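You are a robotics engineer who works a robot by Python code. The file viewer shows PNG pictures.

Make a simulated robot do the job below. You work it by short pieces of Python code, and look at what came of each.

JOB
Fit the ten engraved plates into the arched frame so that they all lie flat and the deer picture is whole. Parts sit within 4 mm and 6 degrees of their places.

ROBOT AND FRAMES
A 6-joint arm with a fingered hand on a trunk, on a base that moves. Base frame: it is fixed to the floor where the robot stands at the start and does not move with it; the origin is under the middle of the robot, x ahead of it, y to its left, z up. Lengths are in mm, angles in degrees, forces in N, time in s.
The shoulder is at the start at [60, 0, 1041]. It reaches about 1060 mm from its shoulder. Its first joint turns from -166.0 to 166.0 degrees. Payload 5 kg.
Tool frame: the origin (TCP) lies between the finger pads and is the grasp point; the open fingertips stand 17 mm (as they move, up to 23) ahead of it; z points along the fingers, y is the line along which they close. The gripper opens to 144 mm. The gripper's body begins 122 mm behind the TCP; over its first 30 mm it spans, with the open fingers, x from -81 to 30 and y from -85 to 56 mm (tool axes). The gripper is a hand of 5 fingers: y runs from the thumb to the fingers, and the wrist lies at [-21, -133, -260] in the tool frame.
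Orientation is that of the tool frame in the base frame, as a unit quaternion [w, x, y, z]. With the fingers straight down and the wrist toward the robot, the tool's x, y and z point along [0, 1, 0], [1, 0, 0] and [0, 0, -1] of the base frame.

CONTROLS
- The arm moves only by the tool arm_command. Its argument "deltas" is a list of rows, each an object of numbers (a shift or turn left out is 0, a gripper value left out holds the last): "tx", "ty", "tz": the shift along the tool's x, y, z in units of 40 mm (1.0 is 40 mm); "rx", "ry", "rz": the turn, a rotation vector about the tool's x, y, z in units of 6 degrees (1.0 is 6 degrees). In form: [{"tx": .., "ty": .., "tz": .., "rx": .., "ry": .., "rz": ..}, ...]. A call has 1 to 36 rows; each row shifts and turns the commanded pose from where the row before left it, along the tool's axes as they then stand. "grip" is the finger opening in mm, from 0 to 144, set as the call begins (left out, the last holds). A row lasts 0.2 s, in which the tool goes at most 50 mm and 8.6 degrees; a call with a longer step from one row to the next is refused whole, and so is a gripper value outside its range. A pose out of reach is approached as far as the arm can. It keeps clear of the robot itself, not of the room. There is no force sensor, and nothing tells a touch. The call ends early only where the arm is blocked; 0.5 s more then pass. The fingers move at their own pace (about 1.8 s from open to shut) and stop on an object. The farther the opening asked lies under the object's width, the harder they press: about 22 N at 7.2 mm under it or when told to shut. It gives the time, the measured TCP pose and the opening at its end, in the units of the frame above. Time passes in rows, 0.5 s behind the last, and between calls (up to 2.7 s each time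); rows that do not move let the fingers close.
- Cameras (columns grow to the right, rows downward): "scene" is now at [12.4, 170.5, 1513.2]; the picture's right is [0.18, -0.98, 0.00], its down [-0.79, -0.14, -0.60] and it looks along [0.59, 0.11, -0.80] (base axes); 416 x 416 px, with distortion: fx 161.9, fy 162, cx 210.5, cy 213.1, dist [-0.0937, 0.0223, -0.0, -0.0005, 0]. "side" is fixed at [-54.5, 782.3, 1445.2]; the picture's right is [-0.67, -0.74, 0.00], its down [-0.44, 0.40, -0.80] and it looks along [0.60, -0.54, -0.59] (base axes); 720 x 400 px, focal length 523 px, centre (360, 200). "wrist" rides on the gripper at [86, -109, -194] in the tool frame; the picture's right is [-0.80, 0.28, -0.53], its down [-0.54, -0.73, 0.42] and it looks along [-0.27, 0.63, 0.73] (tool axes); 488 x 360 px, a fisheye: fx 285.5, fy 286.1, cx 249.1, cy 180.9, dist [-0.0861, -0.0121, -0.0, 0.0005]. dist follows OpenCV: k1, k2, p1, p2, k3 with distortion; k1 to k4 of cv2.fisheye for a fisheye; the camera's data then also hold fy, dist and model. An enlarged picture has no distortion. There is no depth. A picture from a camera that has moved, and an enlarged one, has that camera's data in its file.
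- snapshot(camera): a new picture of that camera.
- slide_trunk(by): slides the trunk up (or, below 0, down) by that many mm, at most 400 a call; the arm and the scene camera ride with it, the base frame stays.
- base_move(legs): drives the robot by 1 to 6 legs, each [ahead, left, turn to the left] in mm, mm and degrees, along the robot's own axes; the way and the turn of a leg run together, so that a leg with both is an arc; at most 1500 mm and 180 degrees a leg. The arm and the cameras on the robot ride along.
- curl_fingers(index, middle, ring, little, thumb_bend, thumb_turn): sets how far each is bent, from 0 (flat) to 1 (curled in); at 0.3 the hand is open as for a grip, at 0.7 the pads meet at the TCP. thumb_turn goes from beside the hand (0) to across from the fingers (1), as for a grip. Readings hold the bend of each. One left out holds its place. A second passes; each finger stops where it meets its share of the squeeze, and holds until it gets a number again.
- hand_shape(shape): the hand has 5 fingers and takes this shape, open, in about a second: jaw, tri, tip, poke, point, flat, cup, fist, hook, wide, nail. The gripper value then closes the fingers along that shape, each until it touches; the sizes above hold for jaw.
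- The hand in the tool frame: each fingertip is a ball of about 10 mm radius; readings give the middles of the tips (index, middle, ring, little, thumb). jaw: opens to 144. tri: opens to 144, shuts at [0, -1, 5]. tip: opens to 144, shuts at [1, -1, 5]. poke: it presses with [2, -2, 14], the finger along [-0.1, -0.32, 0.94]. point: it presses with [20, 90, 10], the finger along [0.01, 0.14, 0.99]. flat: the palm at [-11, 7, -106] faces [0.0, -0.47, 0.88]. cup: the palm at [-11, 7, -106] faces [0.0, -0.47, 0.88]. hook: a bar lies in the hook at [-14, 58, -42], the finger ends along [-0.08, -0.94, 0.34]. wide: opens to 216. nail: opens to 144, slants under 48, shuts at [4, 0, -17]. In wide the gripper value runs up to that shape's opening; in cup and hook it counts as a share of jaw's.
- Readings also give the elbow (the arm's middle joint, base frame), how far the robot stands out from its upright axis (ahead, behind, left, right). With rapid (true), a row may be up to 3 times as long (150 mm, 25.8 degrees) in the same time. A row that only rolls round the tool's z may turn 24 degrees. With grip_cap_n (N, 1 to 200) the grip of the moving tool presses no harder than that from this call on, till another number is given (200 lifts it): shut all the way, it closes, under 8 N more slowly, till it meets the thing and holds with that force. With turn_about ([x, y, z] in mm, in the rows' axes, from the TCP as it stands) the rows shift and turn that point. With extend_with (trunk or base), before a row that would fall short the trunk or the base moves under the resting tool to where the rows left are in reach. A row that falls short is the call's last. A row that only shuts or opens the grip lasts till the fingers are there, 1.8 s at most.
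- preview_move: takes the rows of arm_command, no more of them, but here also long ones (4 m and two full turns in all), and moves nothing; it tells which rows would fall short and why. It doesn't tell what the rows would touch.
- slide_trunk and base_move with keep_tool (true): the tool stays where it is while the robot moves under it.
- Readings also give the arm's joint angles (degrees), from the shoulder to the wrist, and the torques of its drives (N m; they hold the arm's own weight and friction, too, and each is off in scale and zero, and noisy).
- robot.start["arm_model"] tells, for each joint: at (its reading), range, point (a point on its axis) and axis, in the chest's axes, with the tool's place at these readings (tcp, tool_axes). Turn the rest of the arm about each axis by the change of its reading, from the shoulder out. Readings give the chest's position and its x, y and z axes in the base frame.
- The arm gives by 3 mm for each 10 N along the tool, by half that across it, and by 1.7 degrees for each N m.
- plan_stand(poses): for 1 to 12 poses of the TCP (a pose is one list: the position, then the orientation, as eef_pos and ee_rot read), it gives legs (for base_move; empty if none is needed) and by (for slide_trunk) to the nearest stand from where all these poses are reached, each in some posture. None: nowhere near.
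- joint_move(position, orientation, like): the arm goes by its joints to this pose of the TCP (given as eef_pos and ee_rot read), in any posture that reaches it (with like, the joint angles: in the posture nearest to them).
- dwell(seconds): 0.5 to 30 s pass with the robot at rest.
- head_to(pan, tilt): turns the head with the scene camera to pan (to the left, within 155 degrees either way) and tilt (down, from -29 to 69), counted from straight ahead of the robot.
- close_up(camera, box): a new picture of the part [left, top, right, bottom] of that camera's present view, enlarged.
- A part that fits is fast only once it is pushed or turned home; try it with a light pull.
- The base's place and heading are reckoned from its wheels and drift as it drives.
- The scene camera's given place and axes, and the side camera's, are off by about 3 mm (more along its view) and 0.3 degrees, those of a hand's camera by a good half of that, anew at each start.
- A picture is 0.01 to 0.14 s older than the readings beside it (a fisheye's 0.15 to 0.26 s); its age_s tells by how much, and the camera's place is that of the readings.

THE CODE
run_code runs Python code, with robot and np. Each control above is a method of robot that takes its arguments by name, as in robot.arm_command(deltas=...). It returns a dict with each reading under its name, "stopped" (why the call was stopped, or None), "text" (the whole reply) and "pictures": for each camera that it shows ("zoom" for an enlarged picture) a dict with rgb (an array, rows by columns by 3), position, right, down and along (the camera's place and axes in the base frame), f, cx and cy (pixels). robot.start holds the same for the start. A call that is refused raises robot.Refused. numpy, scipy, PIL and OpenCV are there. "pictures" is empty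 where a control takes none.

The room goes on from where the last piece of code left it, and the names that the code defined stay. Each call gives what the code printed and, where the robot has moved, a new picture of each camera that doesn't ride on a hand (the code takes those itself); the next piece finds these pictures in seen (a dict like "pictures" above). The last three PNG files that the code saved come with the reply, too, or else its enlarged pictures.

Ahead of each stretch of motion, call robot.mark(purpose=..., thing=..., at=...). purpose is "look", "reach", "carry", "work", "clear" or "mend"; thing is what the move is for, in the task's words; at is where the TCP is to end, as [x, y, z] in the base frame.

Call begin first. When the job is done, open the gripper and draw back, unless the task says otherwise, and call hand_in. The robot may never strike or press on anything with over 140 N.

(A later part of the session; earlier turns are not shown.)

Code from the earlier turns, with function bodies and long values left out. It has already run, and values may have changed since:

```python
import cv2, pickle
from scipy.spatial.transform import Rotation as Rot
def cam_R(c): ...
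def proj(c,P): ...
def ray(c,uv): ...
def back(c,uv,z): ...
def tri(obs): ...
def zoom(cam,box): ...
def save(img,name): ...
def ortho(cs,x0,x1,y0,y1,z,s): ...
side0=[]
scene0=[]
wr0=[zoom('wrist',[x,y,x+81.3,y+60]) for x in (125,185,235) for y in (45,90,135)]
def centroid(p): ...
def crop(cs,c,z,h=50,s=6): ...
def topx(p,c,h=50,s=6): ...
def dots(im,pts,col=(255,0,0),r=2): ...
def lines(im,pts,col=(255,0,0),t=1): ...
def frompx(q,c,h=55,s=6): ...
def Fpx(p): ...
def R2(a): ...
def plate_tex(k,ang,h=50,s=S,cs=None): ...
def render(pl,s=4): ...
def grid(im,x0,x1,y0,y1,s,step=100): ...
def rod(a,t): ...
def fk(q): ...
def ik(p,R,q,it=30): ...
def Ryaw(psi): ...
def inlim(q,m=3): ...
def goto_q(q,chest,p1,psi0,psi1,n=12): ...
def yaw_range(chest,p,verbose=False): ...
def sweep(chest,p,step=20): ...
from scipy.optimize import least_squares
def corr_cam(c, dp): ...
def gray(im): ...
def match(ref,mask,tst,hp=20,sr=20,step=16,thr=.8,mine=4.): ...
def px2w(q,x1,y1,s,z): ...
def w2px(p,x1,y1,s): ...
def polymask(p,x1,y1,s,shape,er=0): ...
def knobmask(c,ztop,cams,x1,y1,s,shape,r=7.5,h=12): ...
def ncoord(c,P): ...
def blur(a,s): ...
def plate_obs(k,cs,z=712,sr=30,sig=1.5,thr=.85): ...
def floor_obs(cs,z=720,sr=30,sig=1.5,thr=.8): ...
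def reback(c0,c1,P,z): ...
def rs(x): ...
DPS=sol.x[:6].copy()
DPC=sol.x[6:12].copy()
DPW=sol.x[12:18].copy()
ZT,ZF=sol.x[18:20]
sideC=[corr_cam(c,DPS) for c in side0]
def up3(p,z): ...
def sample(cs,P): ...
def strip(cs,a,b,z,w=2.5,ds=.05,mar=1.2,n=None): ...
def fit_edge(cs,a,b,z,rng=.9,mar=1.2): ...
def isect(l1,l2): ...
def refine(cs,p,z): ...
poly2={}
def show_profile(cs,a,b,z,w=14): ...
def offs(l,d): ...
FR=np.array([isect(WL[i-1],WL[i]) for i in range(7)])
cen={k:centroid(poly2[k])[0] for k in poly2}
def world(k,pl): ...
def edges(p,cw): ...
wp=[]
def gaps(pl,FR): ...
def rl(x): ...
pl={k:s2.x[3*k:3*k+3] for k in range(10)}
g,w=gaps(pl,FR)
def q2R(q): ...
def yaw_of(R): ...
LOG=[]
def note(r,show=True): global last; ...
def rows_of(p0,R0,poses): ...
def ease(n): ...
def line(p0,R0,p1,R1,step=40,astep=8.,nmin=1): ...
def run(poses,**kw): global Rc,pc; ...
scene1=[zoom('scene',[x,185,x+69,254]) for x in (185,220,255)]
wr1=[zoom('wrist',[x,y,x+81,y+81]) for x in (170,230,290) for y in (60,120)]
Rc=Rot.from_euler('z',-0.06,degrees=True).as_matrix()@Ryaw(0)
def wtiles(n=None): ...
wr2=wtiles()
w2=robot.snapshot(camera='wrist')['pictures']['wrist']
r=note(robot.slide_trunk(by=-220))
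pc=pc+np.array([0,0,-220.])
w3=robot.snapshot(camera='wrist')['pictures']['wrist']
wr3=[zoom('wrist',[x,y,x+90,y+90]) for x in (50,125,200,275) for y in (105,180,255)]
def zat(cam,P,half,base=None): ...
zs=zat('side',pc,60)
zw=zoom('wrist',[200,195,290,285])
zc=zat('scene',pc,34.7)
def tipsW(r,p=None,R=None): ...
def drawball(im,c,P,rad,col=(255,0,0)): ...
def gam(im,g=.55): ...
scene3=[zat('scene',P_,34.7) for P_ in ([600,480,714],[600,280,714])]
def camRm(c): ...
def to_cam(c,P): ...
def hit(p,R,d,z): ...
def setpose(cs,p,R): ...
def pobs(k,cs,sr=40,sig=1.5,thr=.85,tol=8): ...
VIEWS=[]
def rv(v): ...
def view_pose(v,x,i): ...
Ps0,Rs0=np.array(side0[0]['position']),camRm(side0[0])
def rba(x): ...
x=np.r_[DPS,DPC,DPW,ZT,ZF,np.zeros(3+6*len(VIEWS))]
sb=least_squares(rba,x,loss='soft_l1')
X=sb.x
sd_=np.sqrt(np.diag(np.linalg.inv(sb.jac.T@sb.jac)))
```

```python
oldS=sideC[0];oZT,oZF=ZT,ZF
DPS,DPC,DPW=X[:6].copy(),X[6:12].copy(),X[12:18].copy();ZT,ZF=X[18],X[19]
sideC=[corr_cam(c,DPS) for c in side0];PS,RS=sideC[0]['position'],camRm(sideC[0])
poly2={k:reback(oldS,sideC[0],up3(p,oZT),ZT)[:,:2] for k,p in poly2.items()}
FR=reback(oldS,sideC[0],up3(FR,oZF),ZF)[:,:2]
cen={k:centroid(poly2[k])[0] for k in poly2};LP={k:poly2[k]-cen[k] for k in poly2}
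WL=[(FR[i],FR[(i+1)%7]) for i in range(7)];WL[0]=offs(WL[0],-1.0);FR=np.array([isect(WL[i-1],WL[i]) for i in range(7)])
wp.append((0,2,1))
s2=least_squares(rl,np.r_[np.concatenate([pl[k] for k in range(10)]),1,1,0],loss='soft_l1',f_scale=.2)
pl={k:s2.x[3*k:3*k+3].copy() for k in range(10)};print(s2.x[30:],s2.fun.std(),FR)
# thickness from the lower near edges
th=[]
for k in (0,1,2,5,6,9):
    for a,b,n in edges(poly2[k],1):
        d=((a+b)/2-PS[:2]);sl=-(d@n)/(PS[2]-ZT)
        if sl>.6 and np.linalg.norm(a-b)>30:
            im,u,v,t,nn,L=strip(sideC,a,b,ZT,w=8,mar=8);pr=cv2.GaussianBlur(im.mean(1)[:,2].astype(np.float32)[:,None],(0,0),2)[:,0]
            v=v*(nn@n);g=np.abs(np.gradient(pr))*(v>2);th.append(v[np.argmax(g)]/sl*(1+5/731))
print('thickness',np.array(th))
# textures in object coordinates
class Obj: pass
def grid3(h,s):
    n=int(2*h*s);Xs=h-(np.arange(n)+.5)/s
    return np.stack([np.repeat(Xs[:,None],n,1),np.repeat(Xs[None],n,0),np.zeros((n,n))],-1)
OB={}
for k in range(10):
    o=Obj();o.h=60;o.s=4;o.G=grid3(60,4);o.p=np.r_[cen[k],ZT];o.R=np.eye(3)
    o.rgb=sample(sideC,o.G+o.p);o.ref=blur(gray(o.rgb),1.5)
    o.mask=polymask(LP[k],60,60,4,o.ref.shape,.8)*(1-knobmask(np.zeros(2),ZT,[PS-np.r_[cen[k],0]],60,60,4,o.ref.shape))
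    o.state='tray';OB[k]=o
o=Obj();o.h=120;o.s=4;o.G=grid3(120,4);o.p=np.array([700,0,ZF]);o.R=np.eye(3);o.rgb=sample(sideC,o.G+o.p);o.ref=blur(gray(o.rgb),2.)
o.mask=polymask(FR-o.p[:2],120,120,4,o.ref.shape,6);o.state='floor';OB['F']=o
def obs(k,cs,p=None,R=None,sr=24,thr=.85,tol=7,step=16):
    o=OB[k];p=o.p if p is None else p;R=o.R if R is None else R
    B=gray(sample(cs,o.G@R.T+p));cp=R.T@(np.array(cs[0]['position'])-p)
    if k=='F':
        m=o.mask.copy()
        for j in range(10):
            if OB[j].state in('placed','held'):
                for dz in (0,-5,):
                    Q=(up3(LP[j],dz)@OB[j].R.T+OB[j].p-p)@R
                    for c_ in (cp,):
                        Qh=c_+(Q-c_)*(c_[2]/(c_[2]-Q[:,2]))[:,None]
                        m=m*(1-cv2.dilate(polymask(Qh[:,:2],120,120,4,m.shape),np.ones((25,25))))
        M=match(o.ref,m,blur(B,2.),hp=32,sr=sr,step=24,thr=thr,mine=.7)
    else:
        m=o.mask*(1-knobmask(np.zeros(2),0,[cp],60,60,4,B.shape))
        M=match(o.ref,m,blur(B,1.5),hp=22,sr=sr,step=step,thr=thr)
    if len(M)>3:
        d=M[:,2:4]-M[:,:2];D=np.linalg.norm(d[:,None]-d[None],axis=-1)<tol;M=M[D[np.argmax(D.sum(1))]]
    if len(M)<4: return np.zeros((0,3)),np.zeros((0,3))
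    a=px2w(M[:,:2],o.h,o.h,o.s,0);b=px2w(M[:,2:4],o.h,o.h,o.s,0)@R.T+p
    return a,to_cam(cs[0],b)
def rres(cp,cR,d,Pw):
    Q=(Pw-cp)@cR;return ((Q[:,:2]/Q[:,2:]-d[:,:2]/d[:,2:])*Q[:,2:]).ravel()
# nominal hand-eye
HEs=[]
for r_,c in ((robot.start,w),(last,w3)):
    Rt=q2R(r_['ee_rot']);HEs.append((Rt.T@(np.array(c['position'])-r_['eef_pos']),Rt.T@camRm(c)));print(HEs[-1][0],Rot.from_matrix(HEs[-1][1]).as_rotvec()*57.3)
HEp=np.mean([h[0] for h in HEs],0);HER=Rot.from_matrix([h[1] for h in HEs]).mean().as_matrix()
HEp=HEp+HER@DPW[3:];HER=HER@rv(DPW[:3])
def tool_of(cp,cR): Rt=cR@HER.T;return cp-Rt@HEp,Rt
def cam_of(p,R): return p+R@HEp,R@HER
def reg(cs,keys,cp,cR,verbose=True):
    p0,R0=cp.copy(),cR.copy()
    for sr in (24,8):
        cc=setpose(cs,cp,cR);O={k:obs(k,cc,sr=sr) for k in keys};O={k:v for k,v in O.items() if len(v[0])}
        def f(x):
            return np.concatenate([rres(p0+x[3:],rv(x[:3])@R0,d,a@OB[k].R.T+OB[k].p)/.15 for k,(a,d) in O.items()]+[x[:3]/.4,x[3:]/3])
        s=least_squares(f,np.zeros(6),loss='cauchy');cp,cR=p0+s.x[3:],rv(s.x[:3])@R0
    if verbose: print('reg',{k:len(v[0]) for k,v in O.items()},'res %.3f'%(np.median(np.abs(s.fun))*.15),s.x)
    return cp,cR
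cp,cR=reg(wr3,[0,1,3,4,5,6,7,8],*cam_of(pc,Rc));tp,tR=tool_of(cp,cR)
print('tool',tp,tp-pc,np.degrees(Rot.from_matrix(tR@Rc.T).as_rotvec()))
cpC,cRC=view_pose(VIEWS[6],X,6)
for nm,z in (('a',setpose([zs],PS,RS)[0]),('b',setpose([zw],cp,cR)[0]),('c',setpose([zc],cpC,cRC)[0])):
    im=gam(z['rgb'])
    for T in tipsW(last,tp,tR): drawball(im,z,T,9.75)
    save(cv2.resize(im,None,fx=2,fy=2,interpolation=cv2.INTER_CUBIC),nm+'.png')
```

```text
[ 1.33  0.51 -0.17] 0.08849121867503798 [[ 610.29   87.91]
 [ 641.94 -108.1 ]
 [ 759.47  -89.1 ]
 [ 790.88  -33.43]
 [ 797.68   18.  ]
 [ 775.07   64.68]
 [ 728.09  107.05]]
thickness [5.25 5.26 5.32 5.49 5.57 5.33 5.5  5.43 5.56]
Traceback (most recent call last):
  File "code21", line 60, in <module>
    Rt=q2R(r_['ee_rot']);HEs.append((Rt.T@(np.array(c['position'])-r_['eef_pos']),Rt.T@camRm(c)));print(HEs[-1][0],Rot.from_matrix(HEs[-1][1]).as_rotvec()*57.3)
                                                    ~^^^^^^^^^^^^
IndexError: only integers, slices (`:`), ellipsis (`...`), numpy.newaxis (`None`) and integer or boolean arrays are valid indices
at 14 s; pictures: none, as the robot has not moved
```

```python
g_,w_=gaps(pl,FR);print(g_.ravel(),w_.ravel(),sep='\n')
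HEs=[]
for r_,c in ((robot.start,robot.start['pictures']['wrist']),(last,w3)):
    Rt=q2R(r_['ee_rot']);HEs.append((Rt.T@(np.array(c['position'])-r_['eef_pos']),Rt.T@camRm(c)));print(HEs[-1][0],Rot.from_matrix(HEs[-1][1]).as_rotvec()*57.3)
HEp=np.mean([h[0] for h in HEs],0);HER=Rot.from_matrix([h[1] for h in HEs]).mean().as_matrix()
HEp=HEp+HER@DPW[3:];HER=HER@rv(DPW[:3])
def tool_of(cp,cR): Rt=cR@HER.T;return cp-Rt@HEp,Rt
def cam_of(p,R): return p+R@HEp,R@HER
def reg(cs,keys,cp,cR,verbose=True):
    p0,R0=cp.copy(),cR.copy()
    for sr in (24,8):
        cc=setpose(cs,cp,cR);O={k:obs(k,cc,sr=sr) for k in keys};O={k:v for k,v in O.items() if len(v[0])}
        def f(x):
            return np.concatenate([rres(p0+x[3:],rv(x[:3])@R0,d,a@OB[k].R.T+OB[k].p)/.15 for k,(a,d) in O.items()]+[x[:3]/.4,x[3:]/3])
        s=least_squares(f,np.zeros(6),loss='cauchy');cp,cR=p0+s.x[3:],rv(s.x[:3])@R0
    if verbose: print('reg',{k:len(v[0]) for k,v in O.items()},'res %.3f'%(np.median(np.abs(s.fun))*.15),s.x)
    return cp,cR
cp,cR=reg(wr3,[0,1,3,4,5,6,7,8],*cam_of(pc,Rc));tp,tR=tool_of(cp,cR)
print('tool',tp,tp-pc,np.degrees(Rot.from_matrix(tR@Rc.T).as_rotvec()))
cpC,cRC=view_pose(VIEWS[6],X,6)
for nm,z in (('a',setpose([zs],PS,RS)[0]),('b',setpose([zw],cp,cR)[0]),('c',setpose([zc],cpC,cRC)[0])):
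    im=gam(z['rgb'])
    for T in tipsW(last,tp,tR): drawball(im,z,T,9.75)
    save(cv2.resize(im,None,fx=2,fy=2,interpolation=cv2.INTER_CUBIC),nm+'.png')
```

```text
[1.35 1.32 1.33 1.41 1.38 1.33 1.37 1.27 1.17 1.46 1.26 1.32 1.2  1.5  1.35 1.23 1.36 1.28 1.27 1.42 1.37 1.33 1.35 1.31 1.3  1.45 1.32 1.11 1.37 1.37 1.48
 1.21 1.38 1.4  1.37 1.07]
[0.73 0.7  0.75 0.65 0.5  0.58 0.55 0.45 0.64 0.69 0.39 0.48 0.51 0.51 0.55 0.58 0.63 0.67 0.4  0.81 0.39 0.49 0.34 0.57 0.51 0.49 0.61 0.49 0.51 0.51]
[  85.36 -107.3  -192.34] [-35.05  46.04 142.32]
[  84.33 -108.76 -193.52] [-34.9   45.9  142.33]
reg {0: 35, 1: 66, 3: 46, 4: 64, 5: 117, 6: 60, 7: 60, 8: 111} res 0.029 [-0.05 -0.32  0.3  -3.47 -1.36  0.61]
tool [562.69 426.19 801.38] [-2.31 -0.81  1.38] [-0.05 -0.32  0.3 ]
at 14 s; pictures: a.png, b.png, c.png
```

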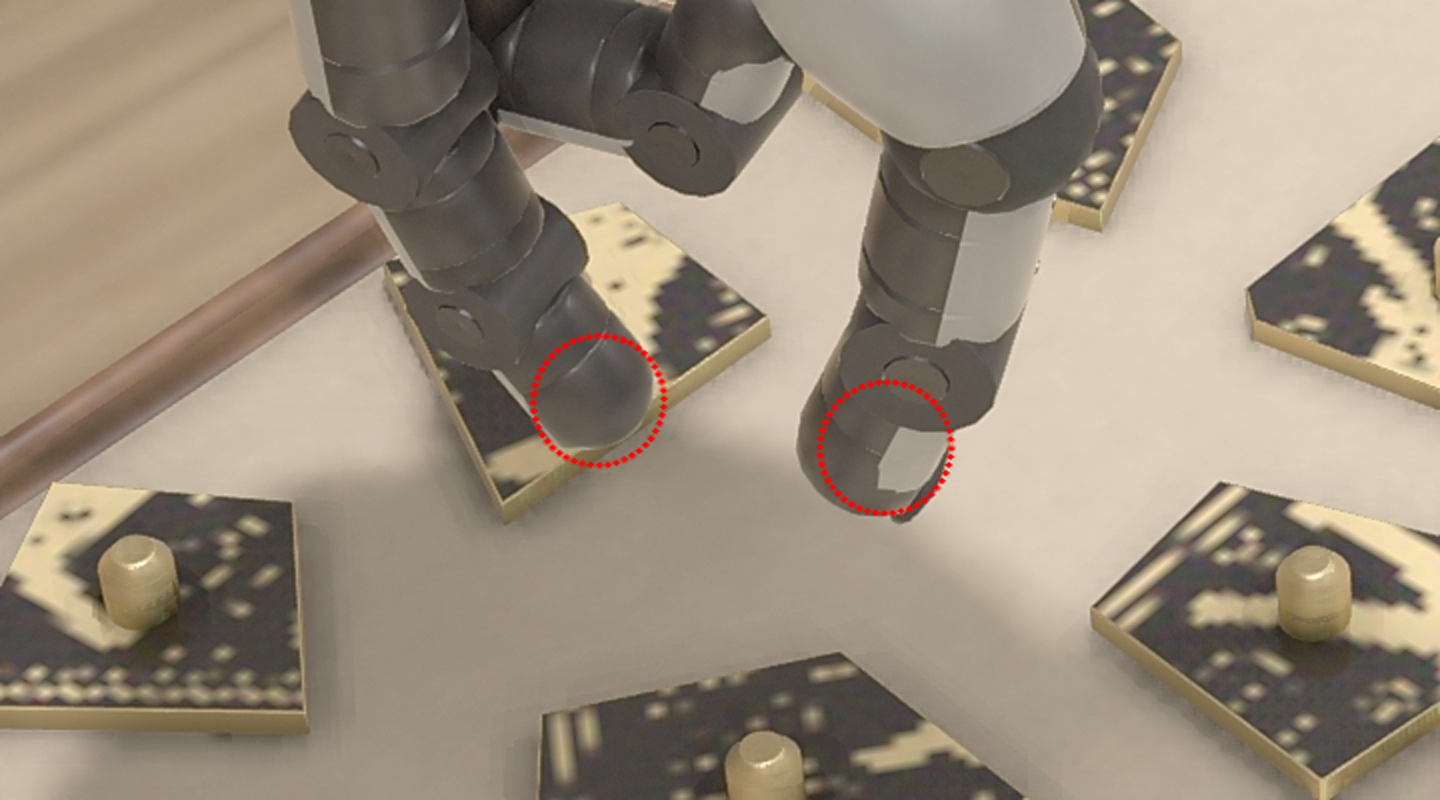

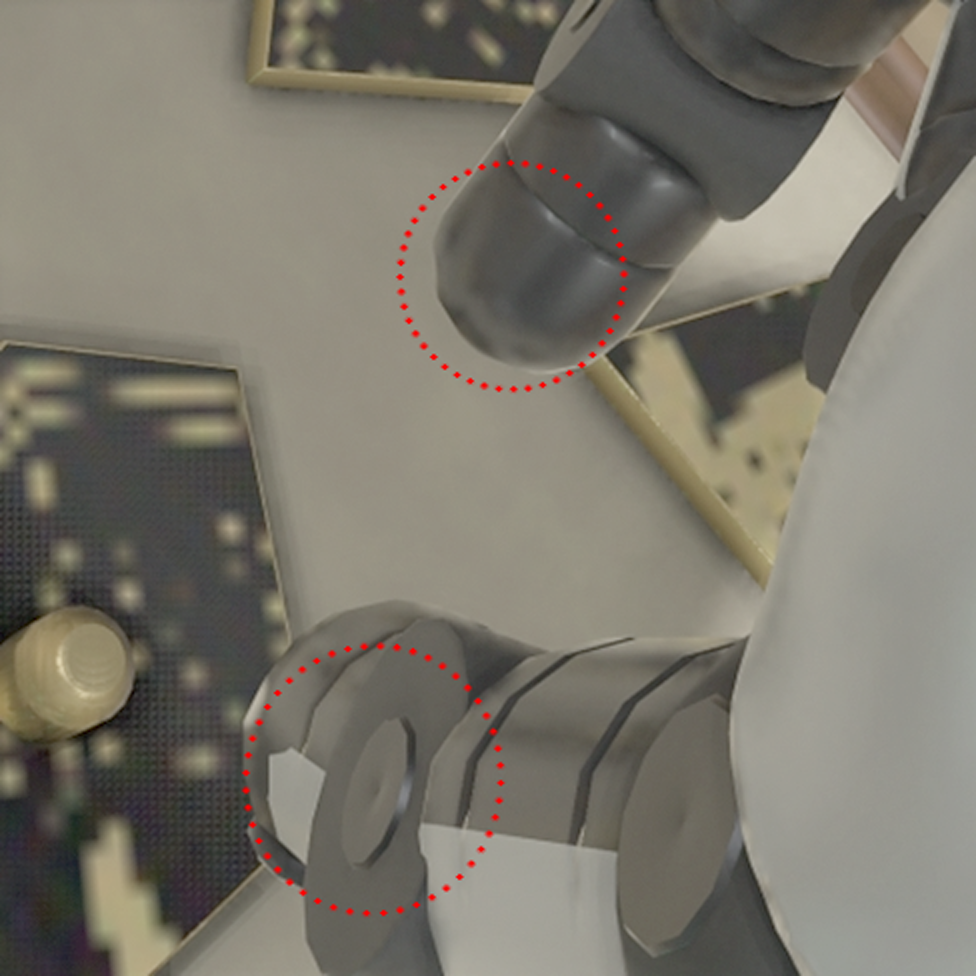

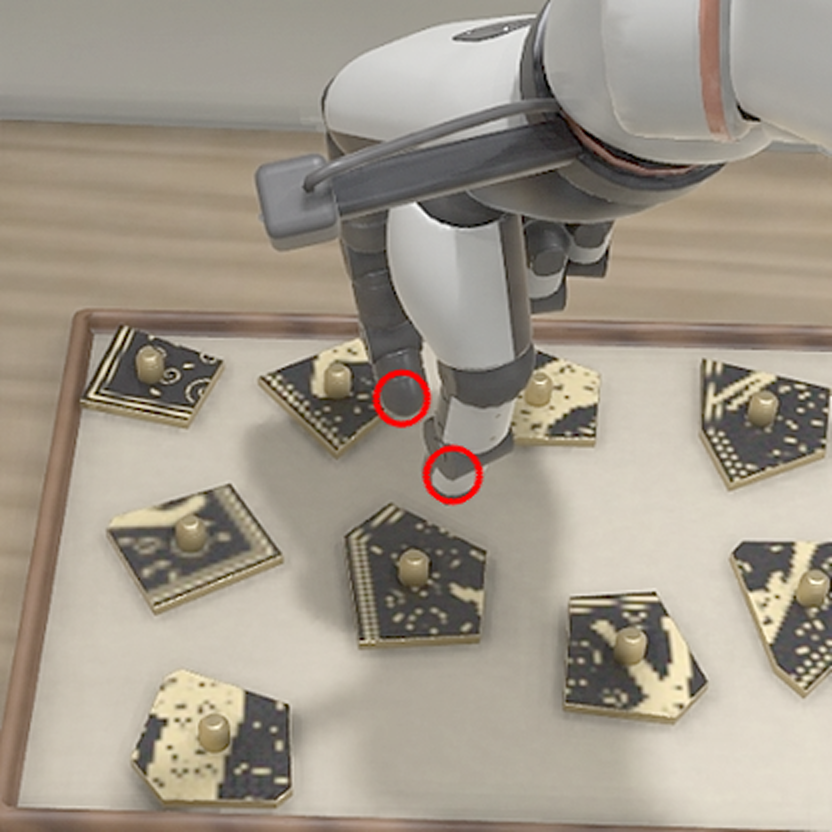

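```python
HEp=np.array([86,-109,-194.])+HER@DPW[3:]
tp,tR=tool_of(cp,cR);print(tp-pc)
OFFp=tp-pc;OFFR=tR@Rc.T
KN=np.array([.6,0,15.7])   # foot of the knob in the tool frame
def cmd_for(p,R): return p-OFFp,OFFR.T@R
Rg=Ryaw(30);pg=np.r_[cen[5],ZT+3]-Rg@KN
robot.mark(purpose='reach',thing='knob of the plate with the tail',at=[float(v) for v in pg])
r=run(line(pc,Rc,*cmd_for(pg,Rg),step=22))
def wt(boxes=None):
    return [zoom('wrist',[x,y,x+s,y+s]) for x,y,s in (boxes or [(x,y,100) for x in (40,120,200) for y in (95,177,259)])]
def look(keys,show=True,boxes=None):
    global cp,cR,tp,tR,OFFp,OFFR,W
    W=wt(boxes);cp,cR=reg(W,keys,*cam_of(pc+OFFp,OFFR@Rc));tp,tR=tool_of(cp,cR);OFFp=tp-pc;OFFR=tR@Rc.T
    print('tool',tp,'off',OFFp,np.degrees(Rot.from_matrix(OFFR).as_rotvec()))
look([0,1,4,5,6,8]);print('knob in tool',tR.T@(OB[5].p-tp),last['fingertips'])
SIDE=robot.start['pictures']['side']
def views(P=None,balls=True):
    P=tp+tR@KN if P is None else P
    zs=zat('side',P,60,SIDE);zw=zoom('wrist',[180,190,290,300]);sc_=robot.snapshot(camera='scene')['pictures']['scene'];zc=zat('scene',P,34.7,sc_)
    out=[]
    for z in (setpose([zs],PS,RS)[0],setpose([zw],cp,cR)[0],None):
        if z is None: out.append(gam(zc['rgb'],.7));continue
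        im=gam(z['rgb'],.7)
        if balls:
            for T,rr in zip(tipsW(last,tp,tR),(9.5,11.3)): drawball(im,z,T,rr)
        out.append(im)
    save(cv2.resize(out[0],None,fx=2,fy=2,interpolation=cv2.INTER_CUBIC),'a.png')
    save(np.hstack([cv2.resize(o,(800,800),interpolation=cv2.INTER_CUBIC) for o in out[1:]]),'b.png')
views()
```

```text
[-0.88 -1.32  0.32]
t 16.5 stop None pos [565.6, 427.2, 731.1] yaw 29.74 zaxis [-0.17 -0.3 ] w 27.0 q [-21.2, -1.8, 0.0, 123.7, 7.1, 25.5, -25.8] chest [30.9, 199.6, 822.5] [31.1, 200.6, -0.1]
   cmd [565.25 429.37 732.66] err [ 0.35 -2.17 -1.56] [-0.34 -0.14  0.04]
reg {0: 34, 1: 44, 4: 63, 5: 65, 6: 67, 8: 105} res 0.032 [-0.2   0.06 -0.2   1.17 -0.46 -0.91]
tool [565.26 426.45 732.01] off [ 0.02 -2.92 -0.65] [-0.24 -0.26  0.1 ]
knob in tool [ 2.48  0.06 17.72] [[1.6, 22.3, 6.3], [-11.5, -6.4, -67.1], [-35.4, -9.9, -77.9], [-49.9, -12.0, -86.7], [-0.5, -24.2, 4.3]]
at 17 s; pictures: scene, side, a.png, b.png
```

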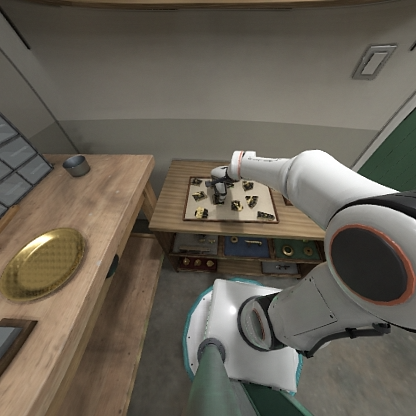

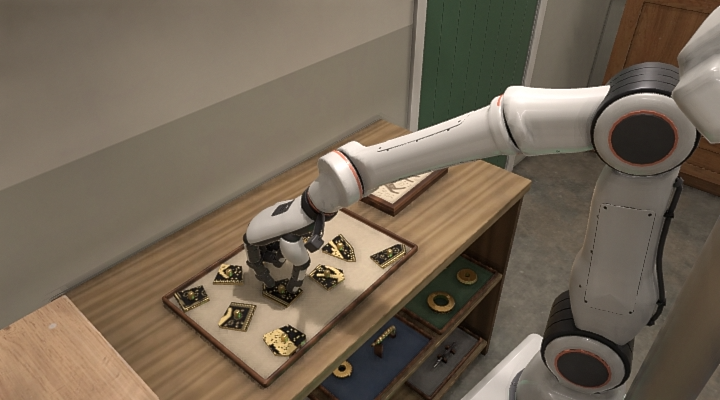

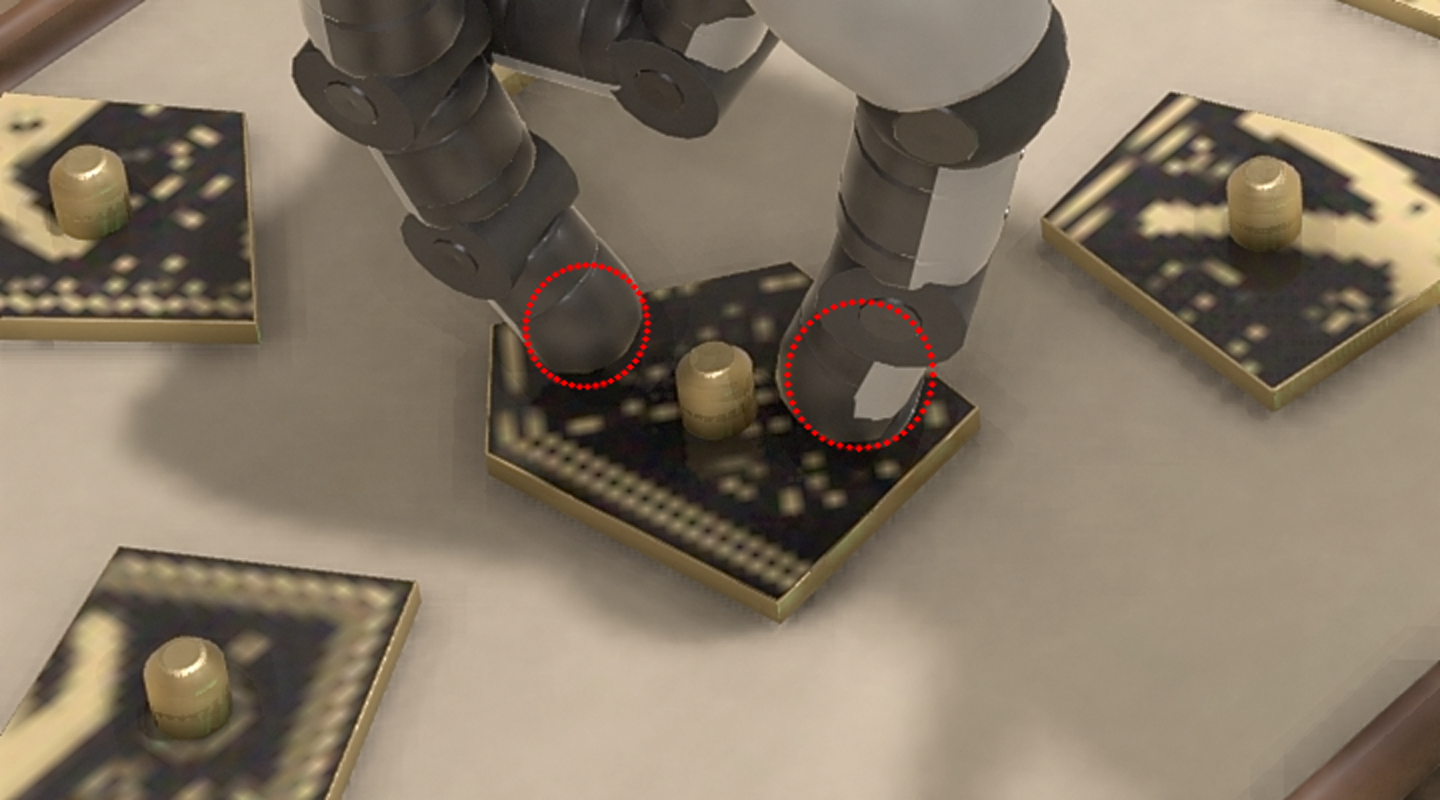

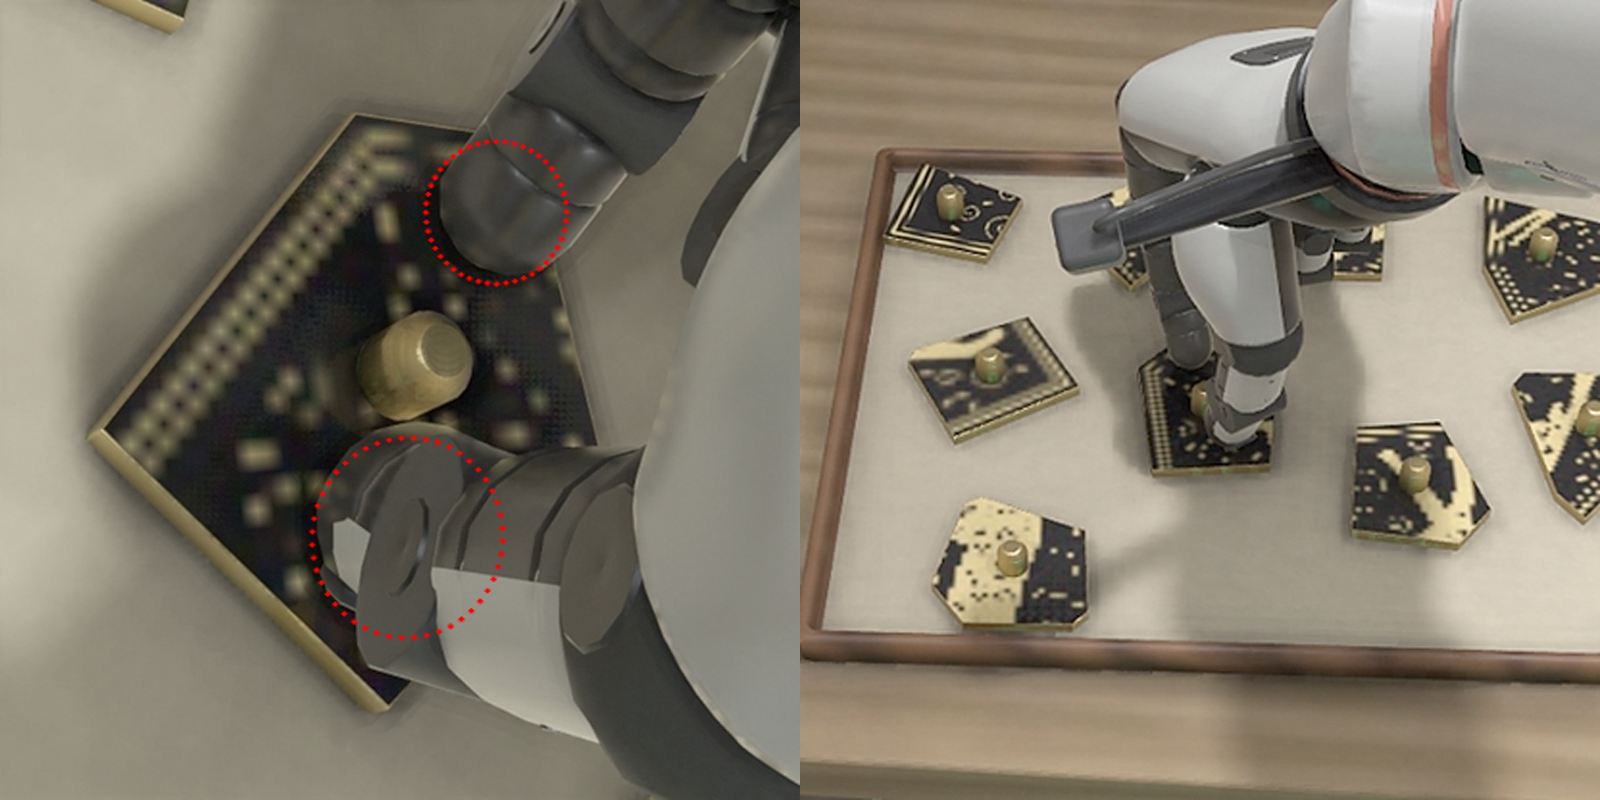

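```python
KN=np.array([.3,.7,15.0])
pg=OB[5].p-Rg@KN
r=run(line(pc,Rc,*cmd_for(pg,Rg),nmin=2))
look([0,1,4,5,6,8]);print('knob in tool',tR.T@(OB[5].p-tp),last['fingertips'],last['joint torques'],LOG[-2]['joint torques'])
views()
```

```text
t 17.5 stop None pos [563.7, 429.7, 729.8] yaw 30.00 zaxis [-0.2   0.11] w 27.1 q [-21.2, -1.8, 0.0, 124.1, 8.5, 25.1, -27.1] chest [30.8, 199.6, 822.5] [31.2, 200.6, -0.1]
   cmd [563.59 430.88 729.93] err [ 0.11 -1.18 -0.13] [-0.13 -0.06  0.1 ]
reg {0: 34, 1: 40, 4: 63, 5: 58, 6: 65, 8: 103} res 0.033 [ 0.17  0.14  0.3  -0.21 -0.74  1.48]
tool [563.04 428.5  730.36] off [-0.55 -2.37  0.43] [-0.07 -0.12  0.39]
knob in tool [-0.52  0.93 16.08] [[0.6, 22.6, 6.5], [-11.5, -6.4, -67.1], [-35.4, -9.9, -77.9], [-49.9, -12.0, -86.7], [-0.5, -24.2, 4.3]] [0.02, -18.05, 0.42, -15.94, 0.44, -1.52, 0.22] [0.04, -18.74, 0.02, -16.14, 0.47, -1.47, 0.17]
at 17 s; pictures: scene, side, a.png, b.png
```

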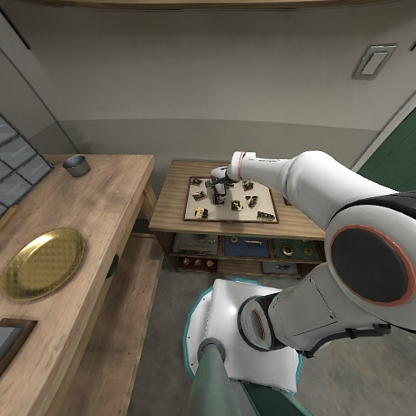

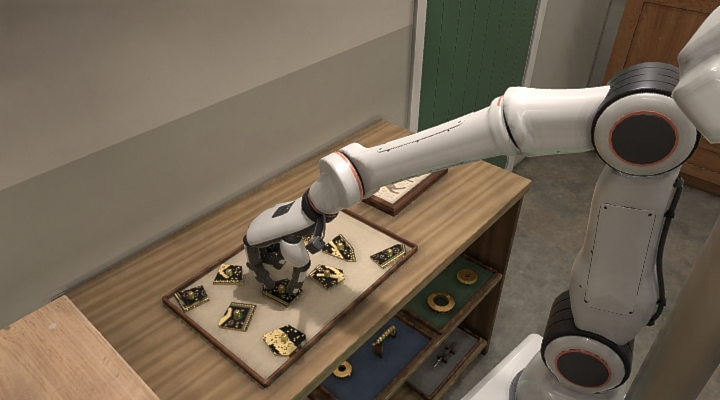

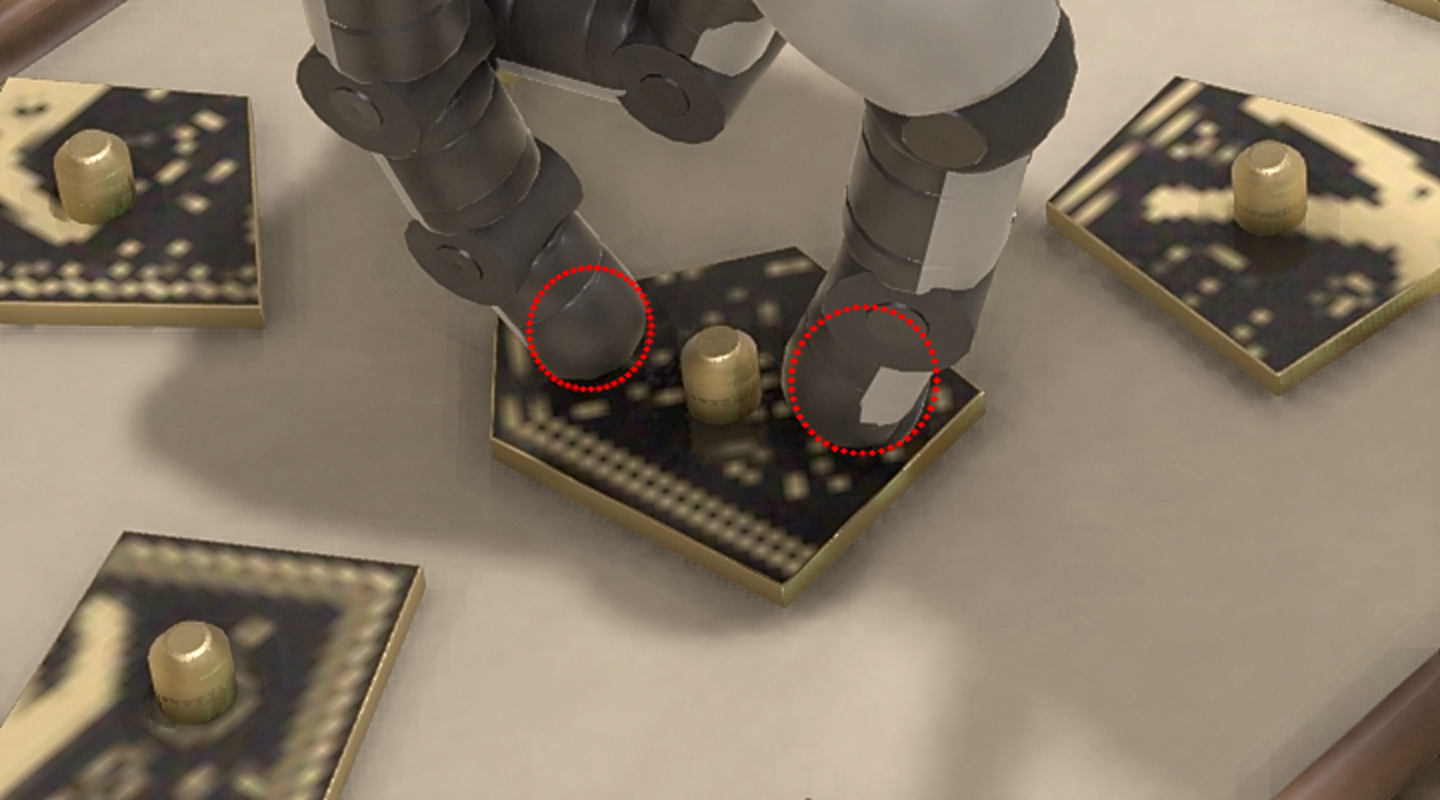

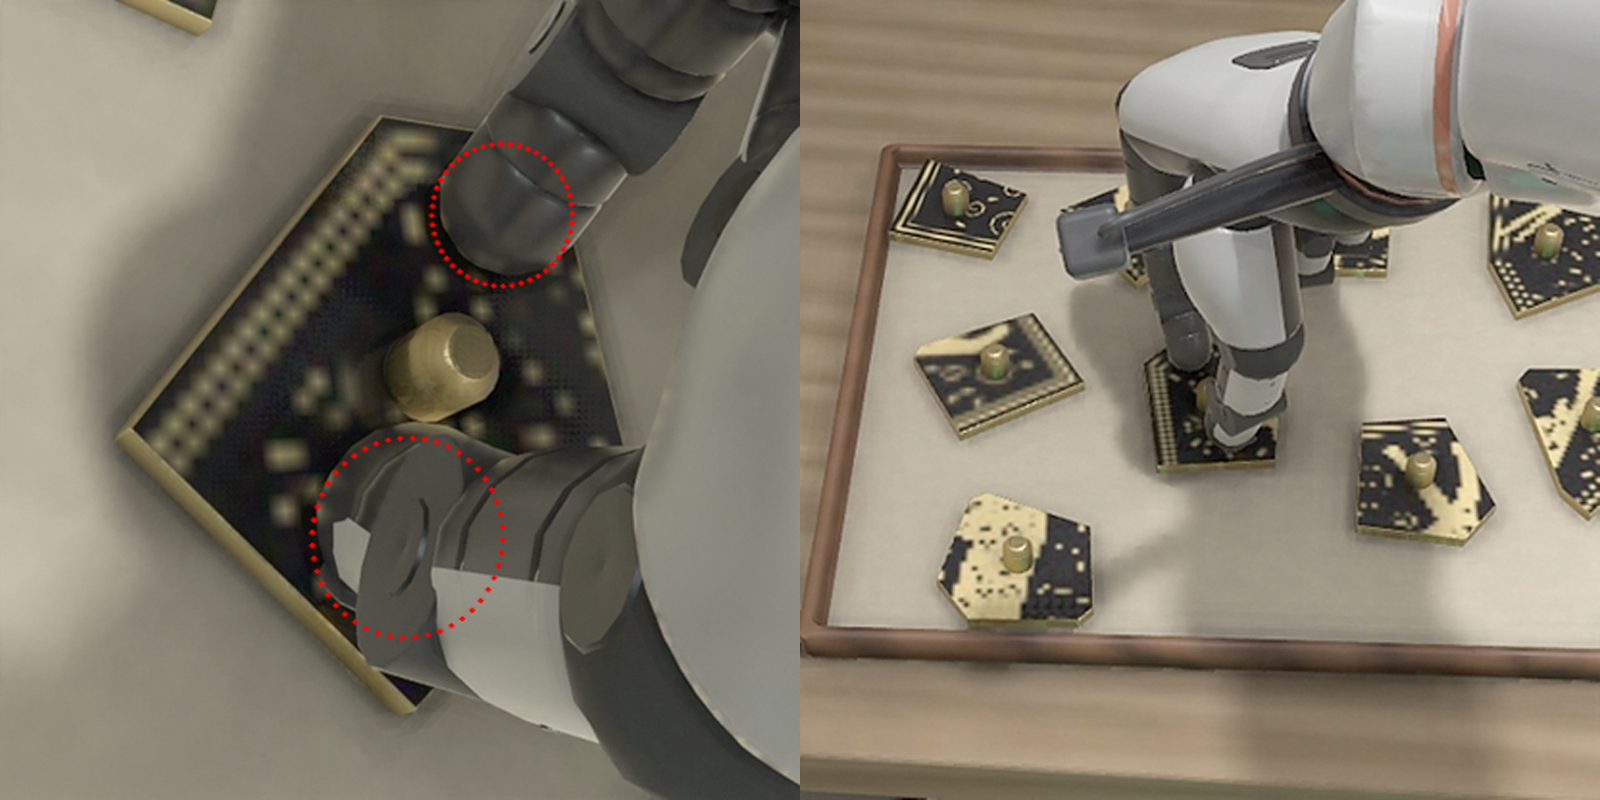

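```python
look([0,1,4,5,6,8]);print('knob in tool',tR.T@(OB[5].p-tp))
r=run([(pc,Rc)],grip=0,grip_cap_n=8)
print(r['text'])
look([0,1,4,6,8])
def sobs(k,p,R,half=60):
    z=zat('side',p,half,SIDE);return setpose([z],PS,RS)
def track(k,p,R,cams,prior=(3,3,3,3,3,3),srs=(28,10),verbose=True):
    p0,R0=p.copy(),R.copy()
    for sr in srs:
        O=[(cs,)+obs(k,cs,p,R,sr=sr,step=12,tol=max(6,sr/2.5)) for cs in cams]
        def f(x):
            Rn=rv(x[:3])@R0;pn=p0+x[3:]
            return np.concatenate([rres(np.array(cs[0]['position']),camRm(cs[0]),d,a@Rn.T+pn)/.15 for cs,a,d in O if len(a)]+[x/np.array(prior)])
        s=least_squares(f,np.zeros(6),loss='cauchy');p,R=p0+s.x[3:],rv(s.x[:3])@R0
    if verbose: print('plate',k,'n',[len(o[1]) for o in O],'res %.3f'%(np.median(np.abs(s.fun))*.15),'p',p,'yaw %.2f'%pyaw(R),'tilt',np.degrees(R[:2,2]))
    return p,R
def pyaw(R): return np.degrees(np.arctan2(R[1,0]-R[0,1],R[0,0]+R[1,1]))
p5,R5=track(5,OB[5].p,OB[5].R,[setpose(W,cp,cR),sobs(5,OB[5].p,None)])
print('moved',p5-OB[5].p,'in tool',tR.T@(p5-tp))
views()
```

```text
reg {0: 34, 1: 40, 4: 63, 5: 58, 6: 65, 8: 103} res 0.031 [ 0.  0.  0.  0. -0. -0.]
tool [563.04 428.5  730.36] off [-0.55 -2.38  0.43] [-0.07 -0.12  0.4 ]
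knob in tool [-0.52  0.93 16.08]
t 19.2 stop None pos [563.5, 429.7, 730.2] yaw 30.00 zaxis [-0.2   0.11] w 6.4 q [-21.2, -1.9, 0.0, 124.1, 8.4, 25.2, -27.0] chest [30.8, 199.6, 822.5] [31.1, 200.6, -0.1]
   cmd [563.59 430.88 729.93] err [-0.09 -1.18  0.27] [-0.13 -0.06  0.1 ]
time: 19.2
eef_pos: [563.5, 429.7, 730.2]
ee_rot: [-0.002, 0.5, 0.866, 0.0]
width: 6.4
shape: tip
bend: [0.68, 0.97, 0.98, 0.99, 0.68, 1.0]
fingertips: [[2.2, 12.5, 6.1], [-11.9, -6.1, -74.8], [-35.4, -10.8, -84.8], [-51.2, -10.6, -94.1], [0.2, -13.8, 4.2]]
joint angles: [-21.2, -1.9, 0.0, 124.1, 8.4, 25.2, -27.0]
joint torques: [0.32, -16.92, 0.41, -15.2, 0.27, -1.08, 0.18]
elbow: [115.2, 210.3, 1177.9]
joints allow a turn about the tool's z of: [0.0, 0.0]
trunk travel left (down, up): [-230.0, 360.0]
robot x, y, heading: [31.1, 200.6, -0.1]
stands out: [608.0, 319.0, 319.0, 319.0]
chest position: [30.8, 199.6, 822.5]
chest axes: [[1.0, 0.001, -0.0005], [-0.001, 1.0, -0.0008], [0.0005, 0.0008, 1.0]]
head pan, tilt: [10.2, 53.0]
reg {0: 34, 1: 41, 4: 63, 6: 66, 8: 103} res 0.029 [-0.07 -0.03 -0.2  -0.4   0.56  0.06]
tool [562.67 428.36 730.52] off [-0.92 -2.52  0.59] [-0.14 -0.15  0.2 ]
plate 5 n [104, 121] res 0.022 p [563.51 428.28 714.37] yaw 0.13 tilt [-0.04  0.02]
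moved [-0.55 -0.29  0.1 ] in tool [-0.53  0.7  16.14]
at 19 s; pictures: scene, side, a.png, b.png
```

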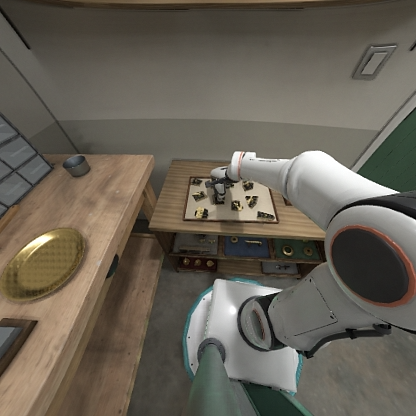

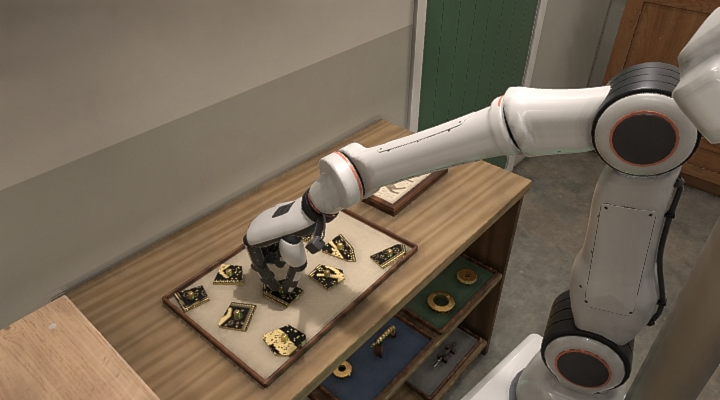

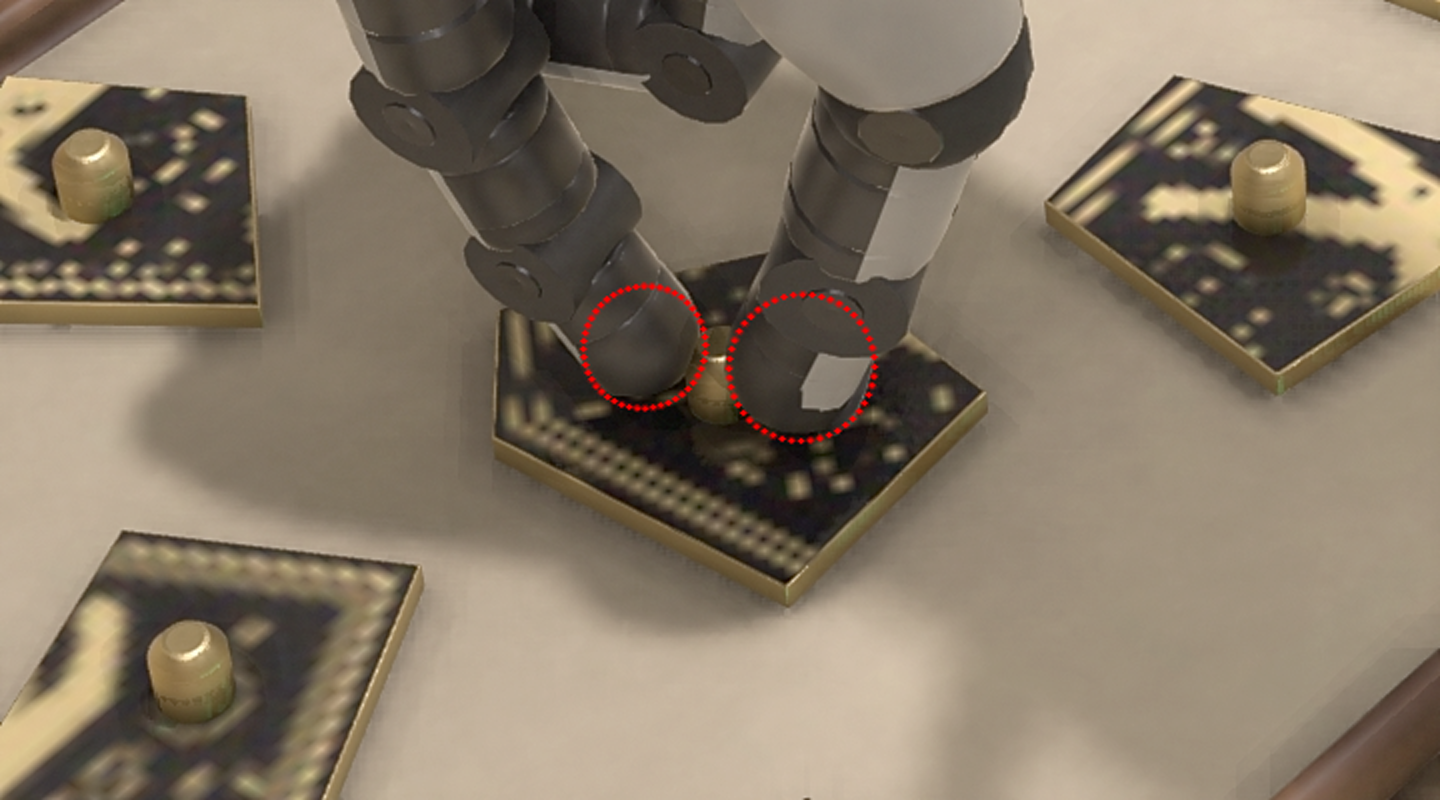

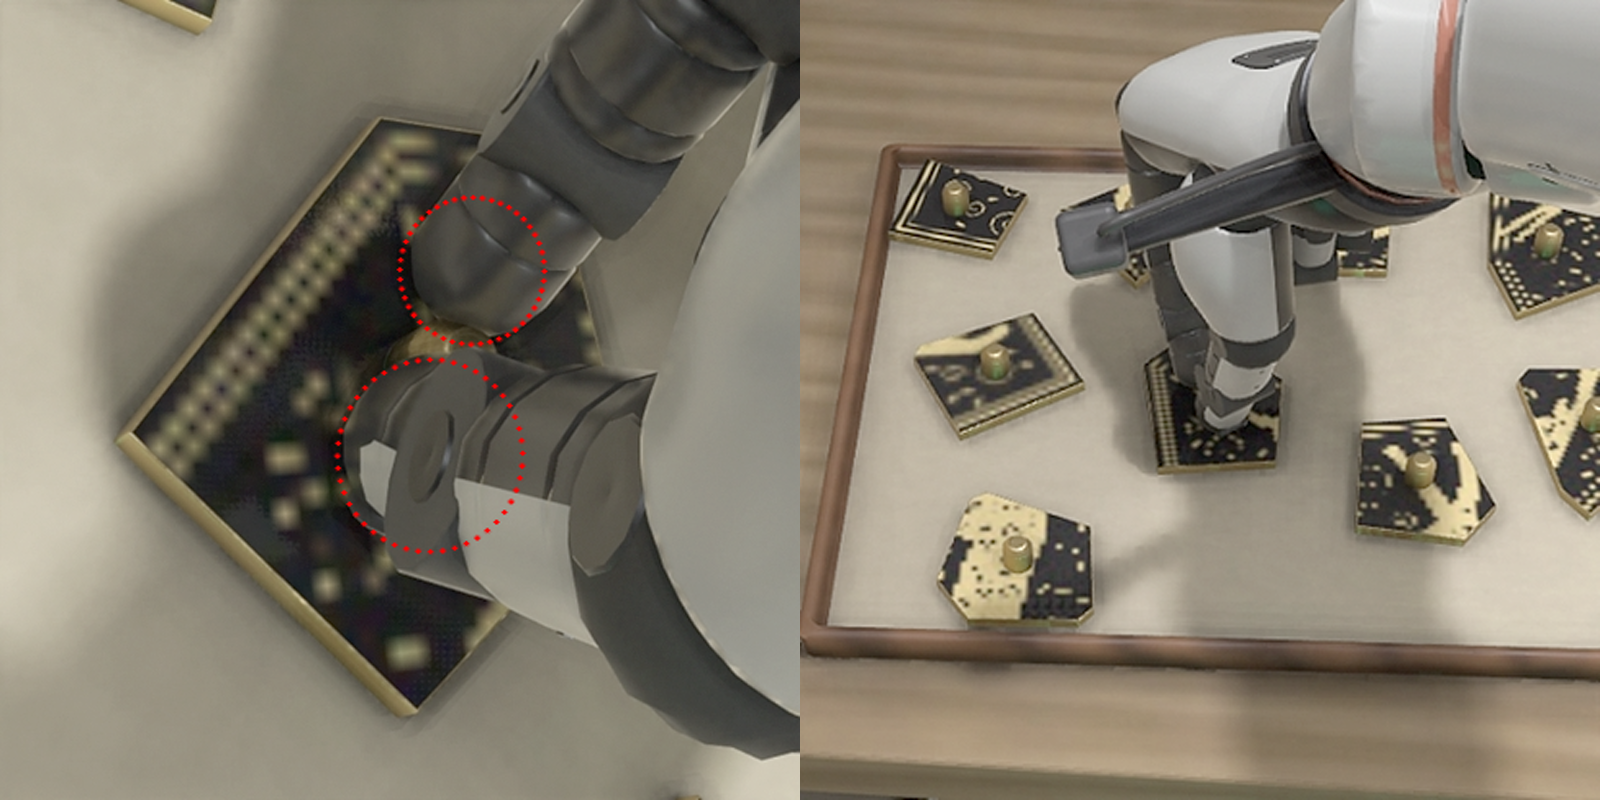

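```python
OB[5].p,OB[5].R=p5,R5;OB[5].state='held'
Hp,HR=tR.T@(p5-tp),tR.T@R5
robot.mark(purpose='carry',thing='plate with the tail',at=[707,75,742])
r=run([(pc+np.array([0,0,z]),Rc) for z in (4,12,20,30,40)])
print(last['fingertips'],last['joint torques'])
look([0,1,4,6,8])
p5,R5=track(5,tp+tR@Hp,tR@HR,[setpose(W,cp,cR),sobs(5,tp+tR@Hp,None)])
print('in tool',tR.T@(p5-tp),np.degrees(Rot.from_matrix(tR.T@R5@HR.T).as_rotvec()))
views()
```

```text
t 20.7 stop None pos [563.6, 429.3, 769.7] yaw 30.00 zaxis [-0.2   0.11] w 0.0 q [-21.4, -4.6, 0.0, 121.0, 3.5, 31.7, -25.1] chest [30.8, 199.6, 822.5] [31.1, 200.6, -0.1]
   cmd [563.59 430.88 769.93] err [ 0.01 -1.58 -0.23] [-0.13 -0.06  0.1 ]
[[2.2, 6.8, 5.9], [-12.8, -4.8, -68.6], [-34.4, -10.0, -80.3], [-52.5, -11.5, -88.4], [0.2, -10.2, 4.3]] [0.0, -17.24, 0.44, -17.22, 0.57, -1.49, 0.14]
reg {0: 34, 1: 58, 4: 63, 6: 76, 8: 111} res 0.035 [-0.03 -0.03 -0.   -0.52  1.12 -0.96]
tool [562.24 429.36 769.64] off [-1.34 -1.52 -0.29] [-0.17 -0.18  0.19]
plate 5 n [10, 4] res 0.122 p [557.71 432.94 755.3 ] yaw -2.23 tilt [13.22 11.44]
in tool [ 5.34 -2.12 14.35] [17.41 -3.59  2.38]
at 21 s; pictures: scene, side, a.png, b.png
```

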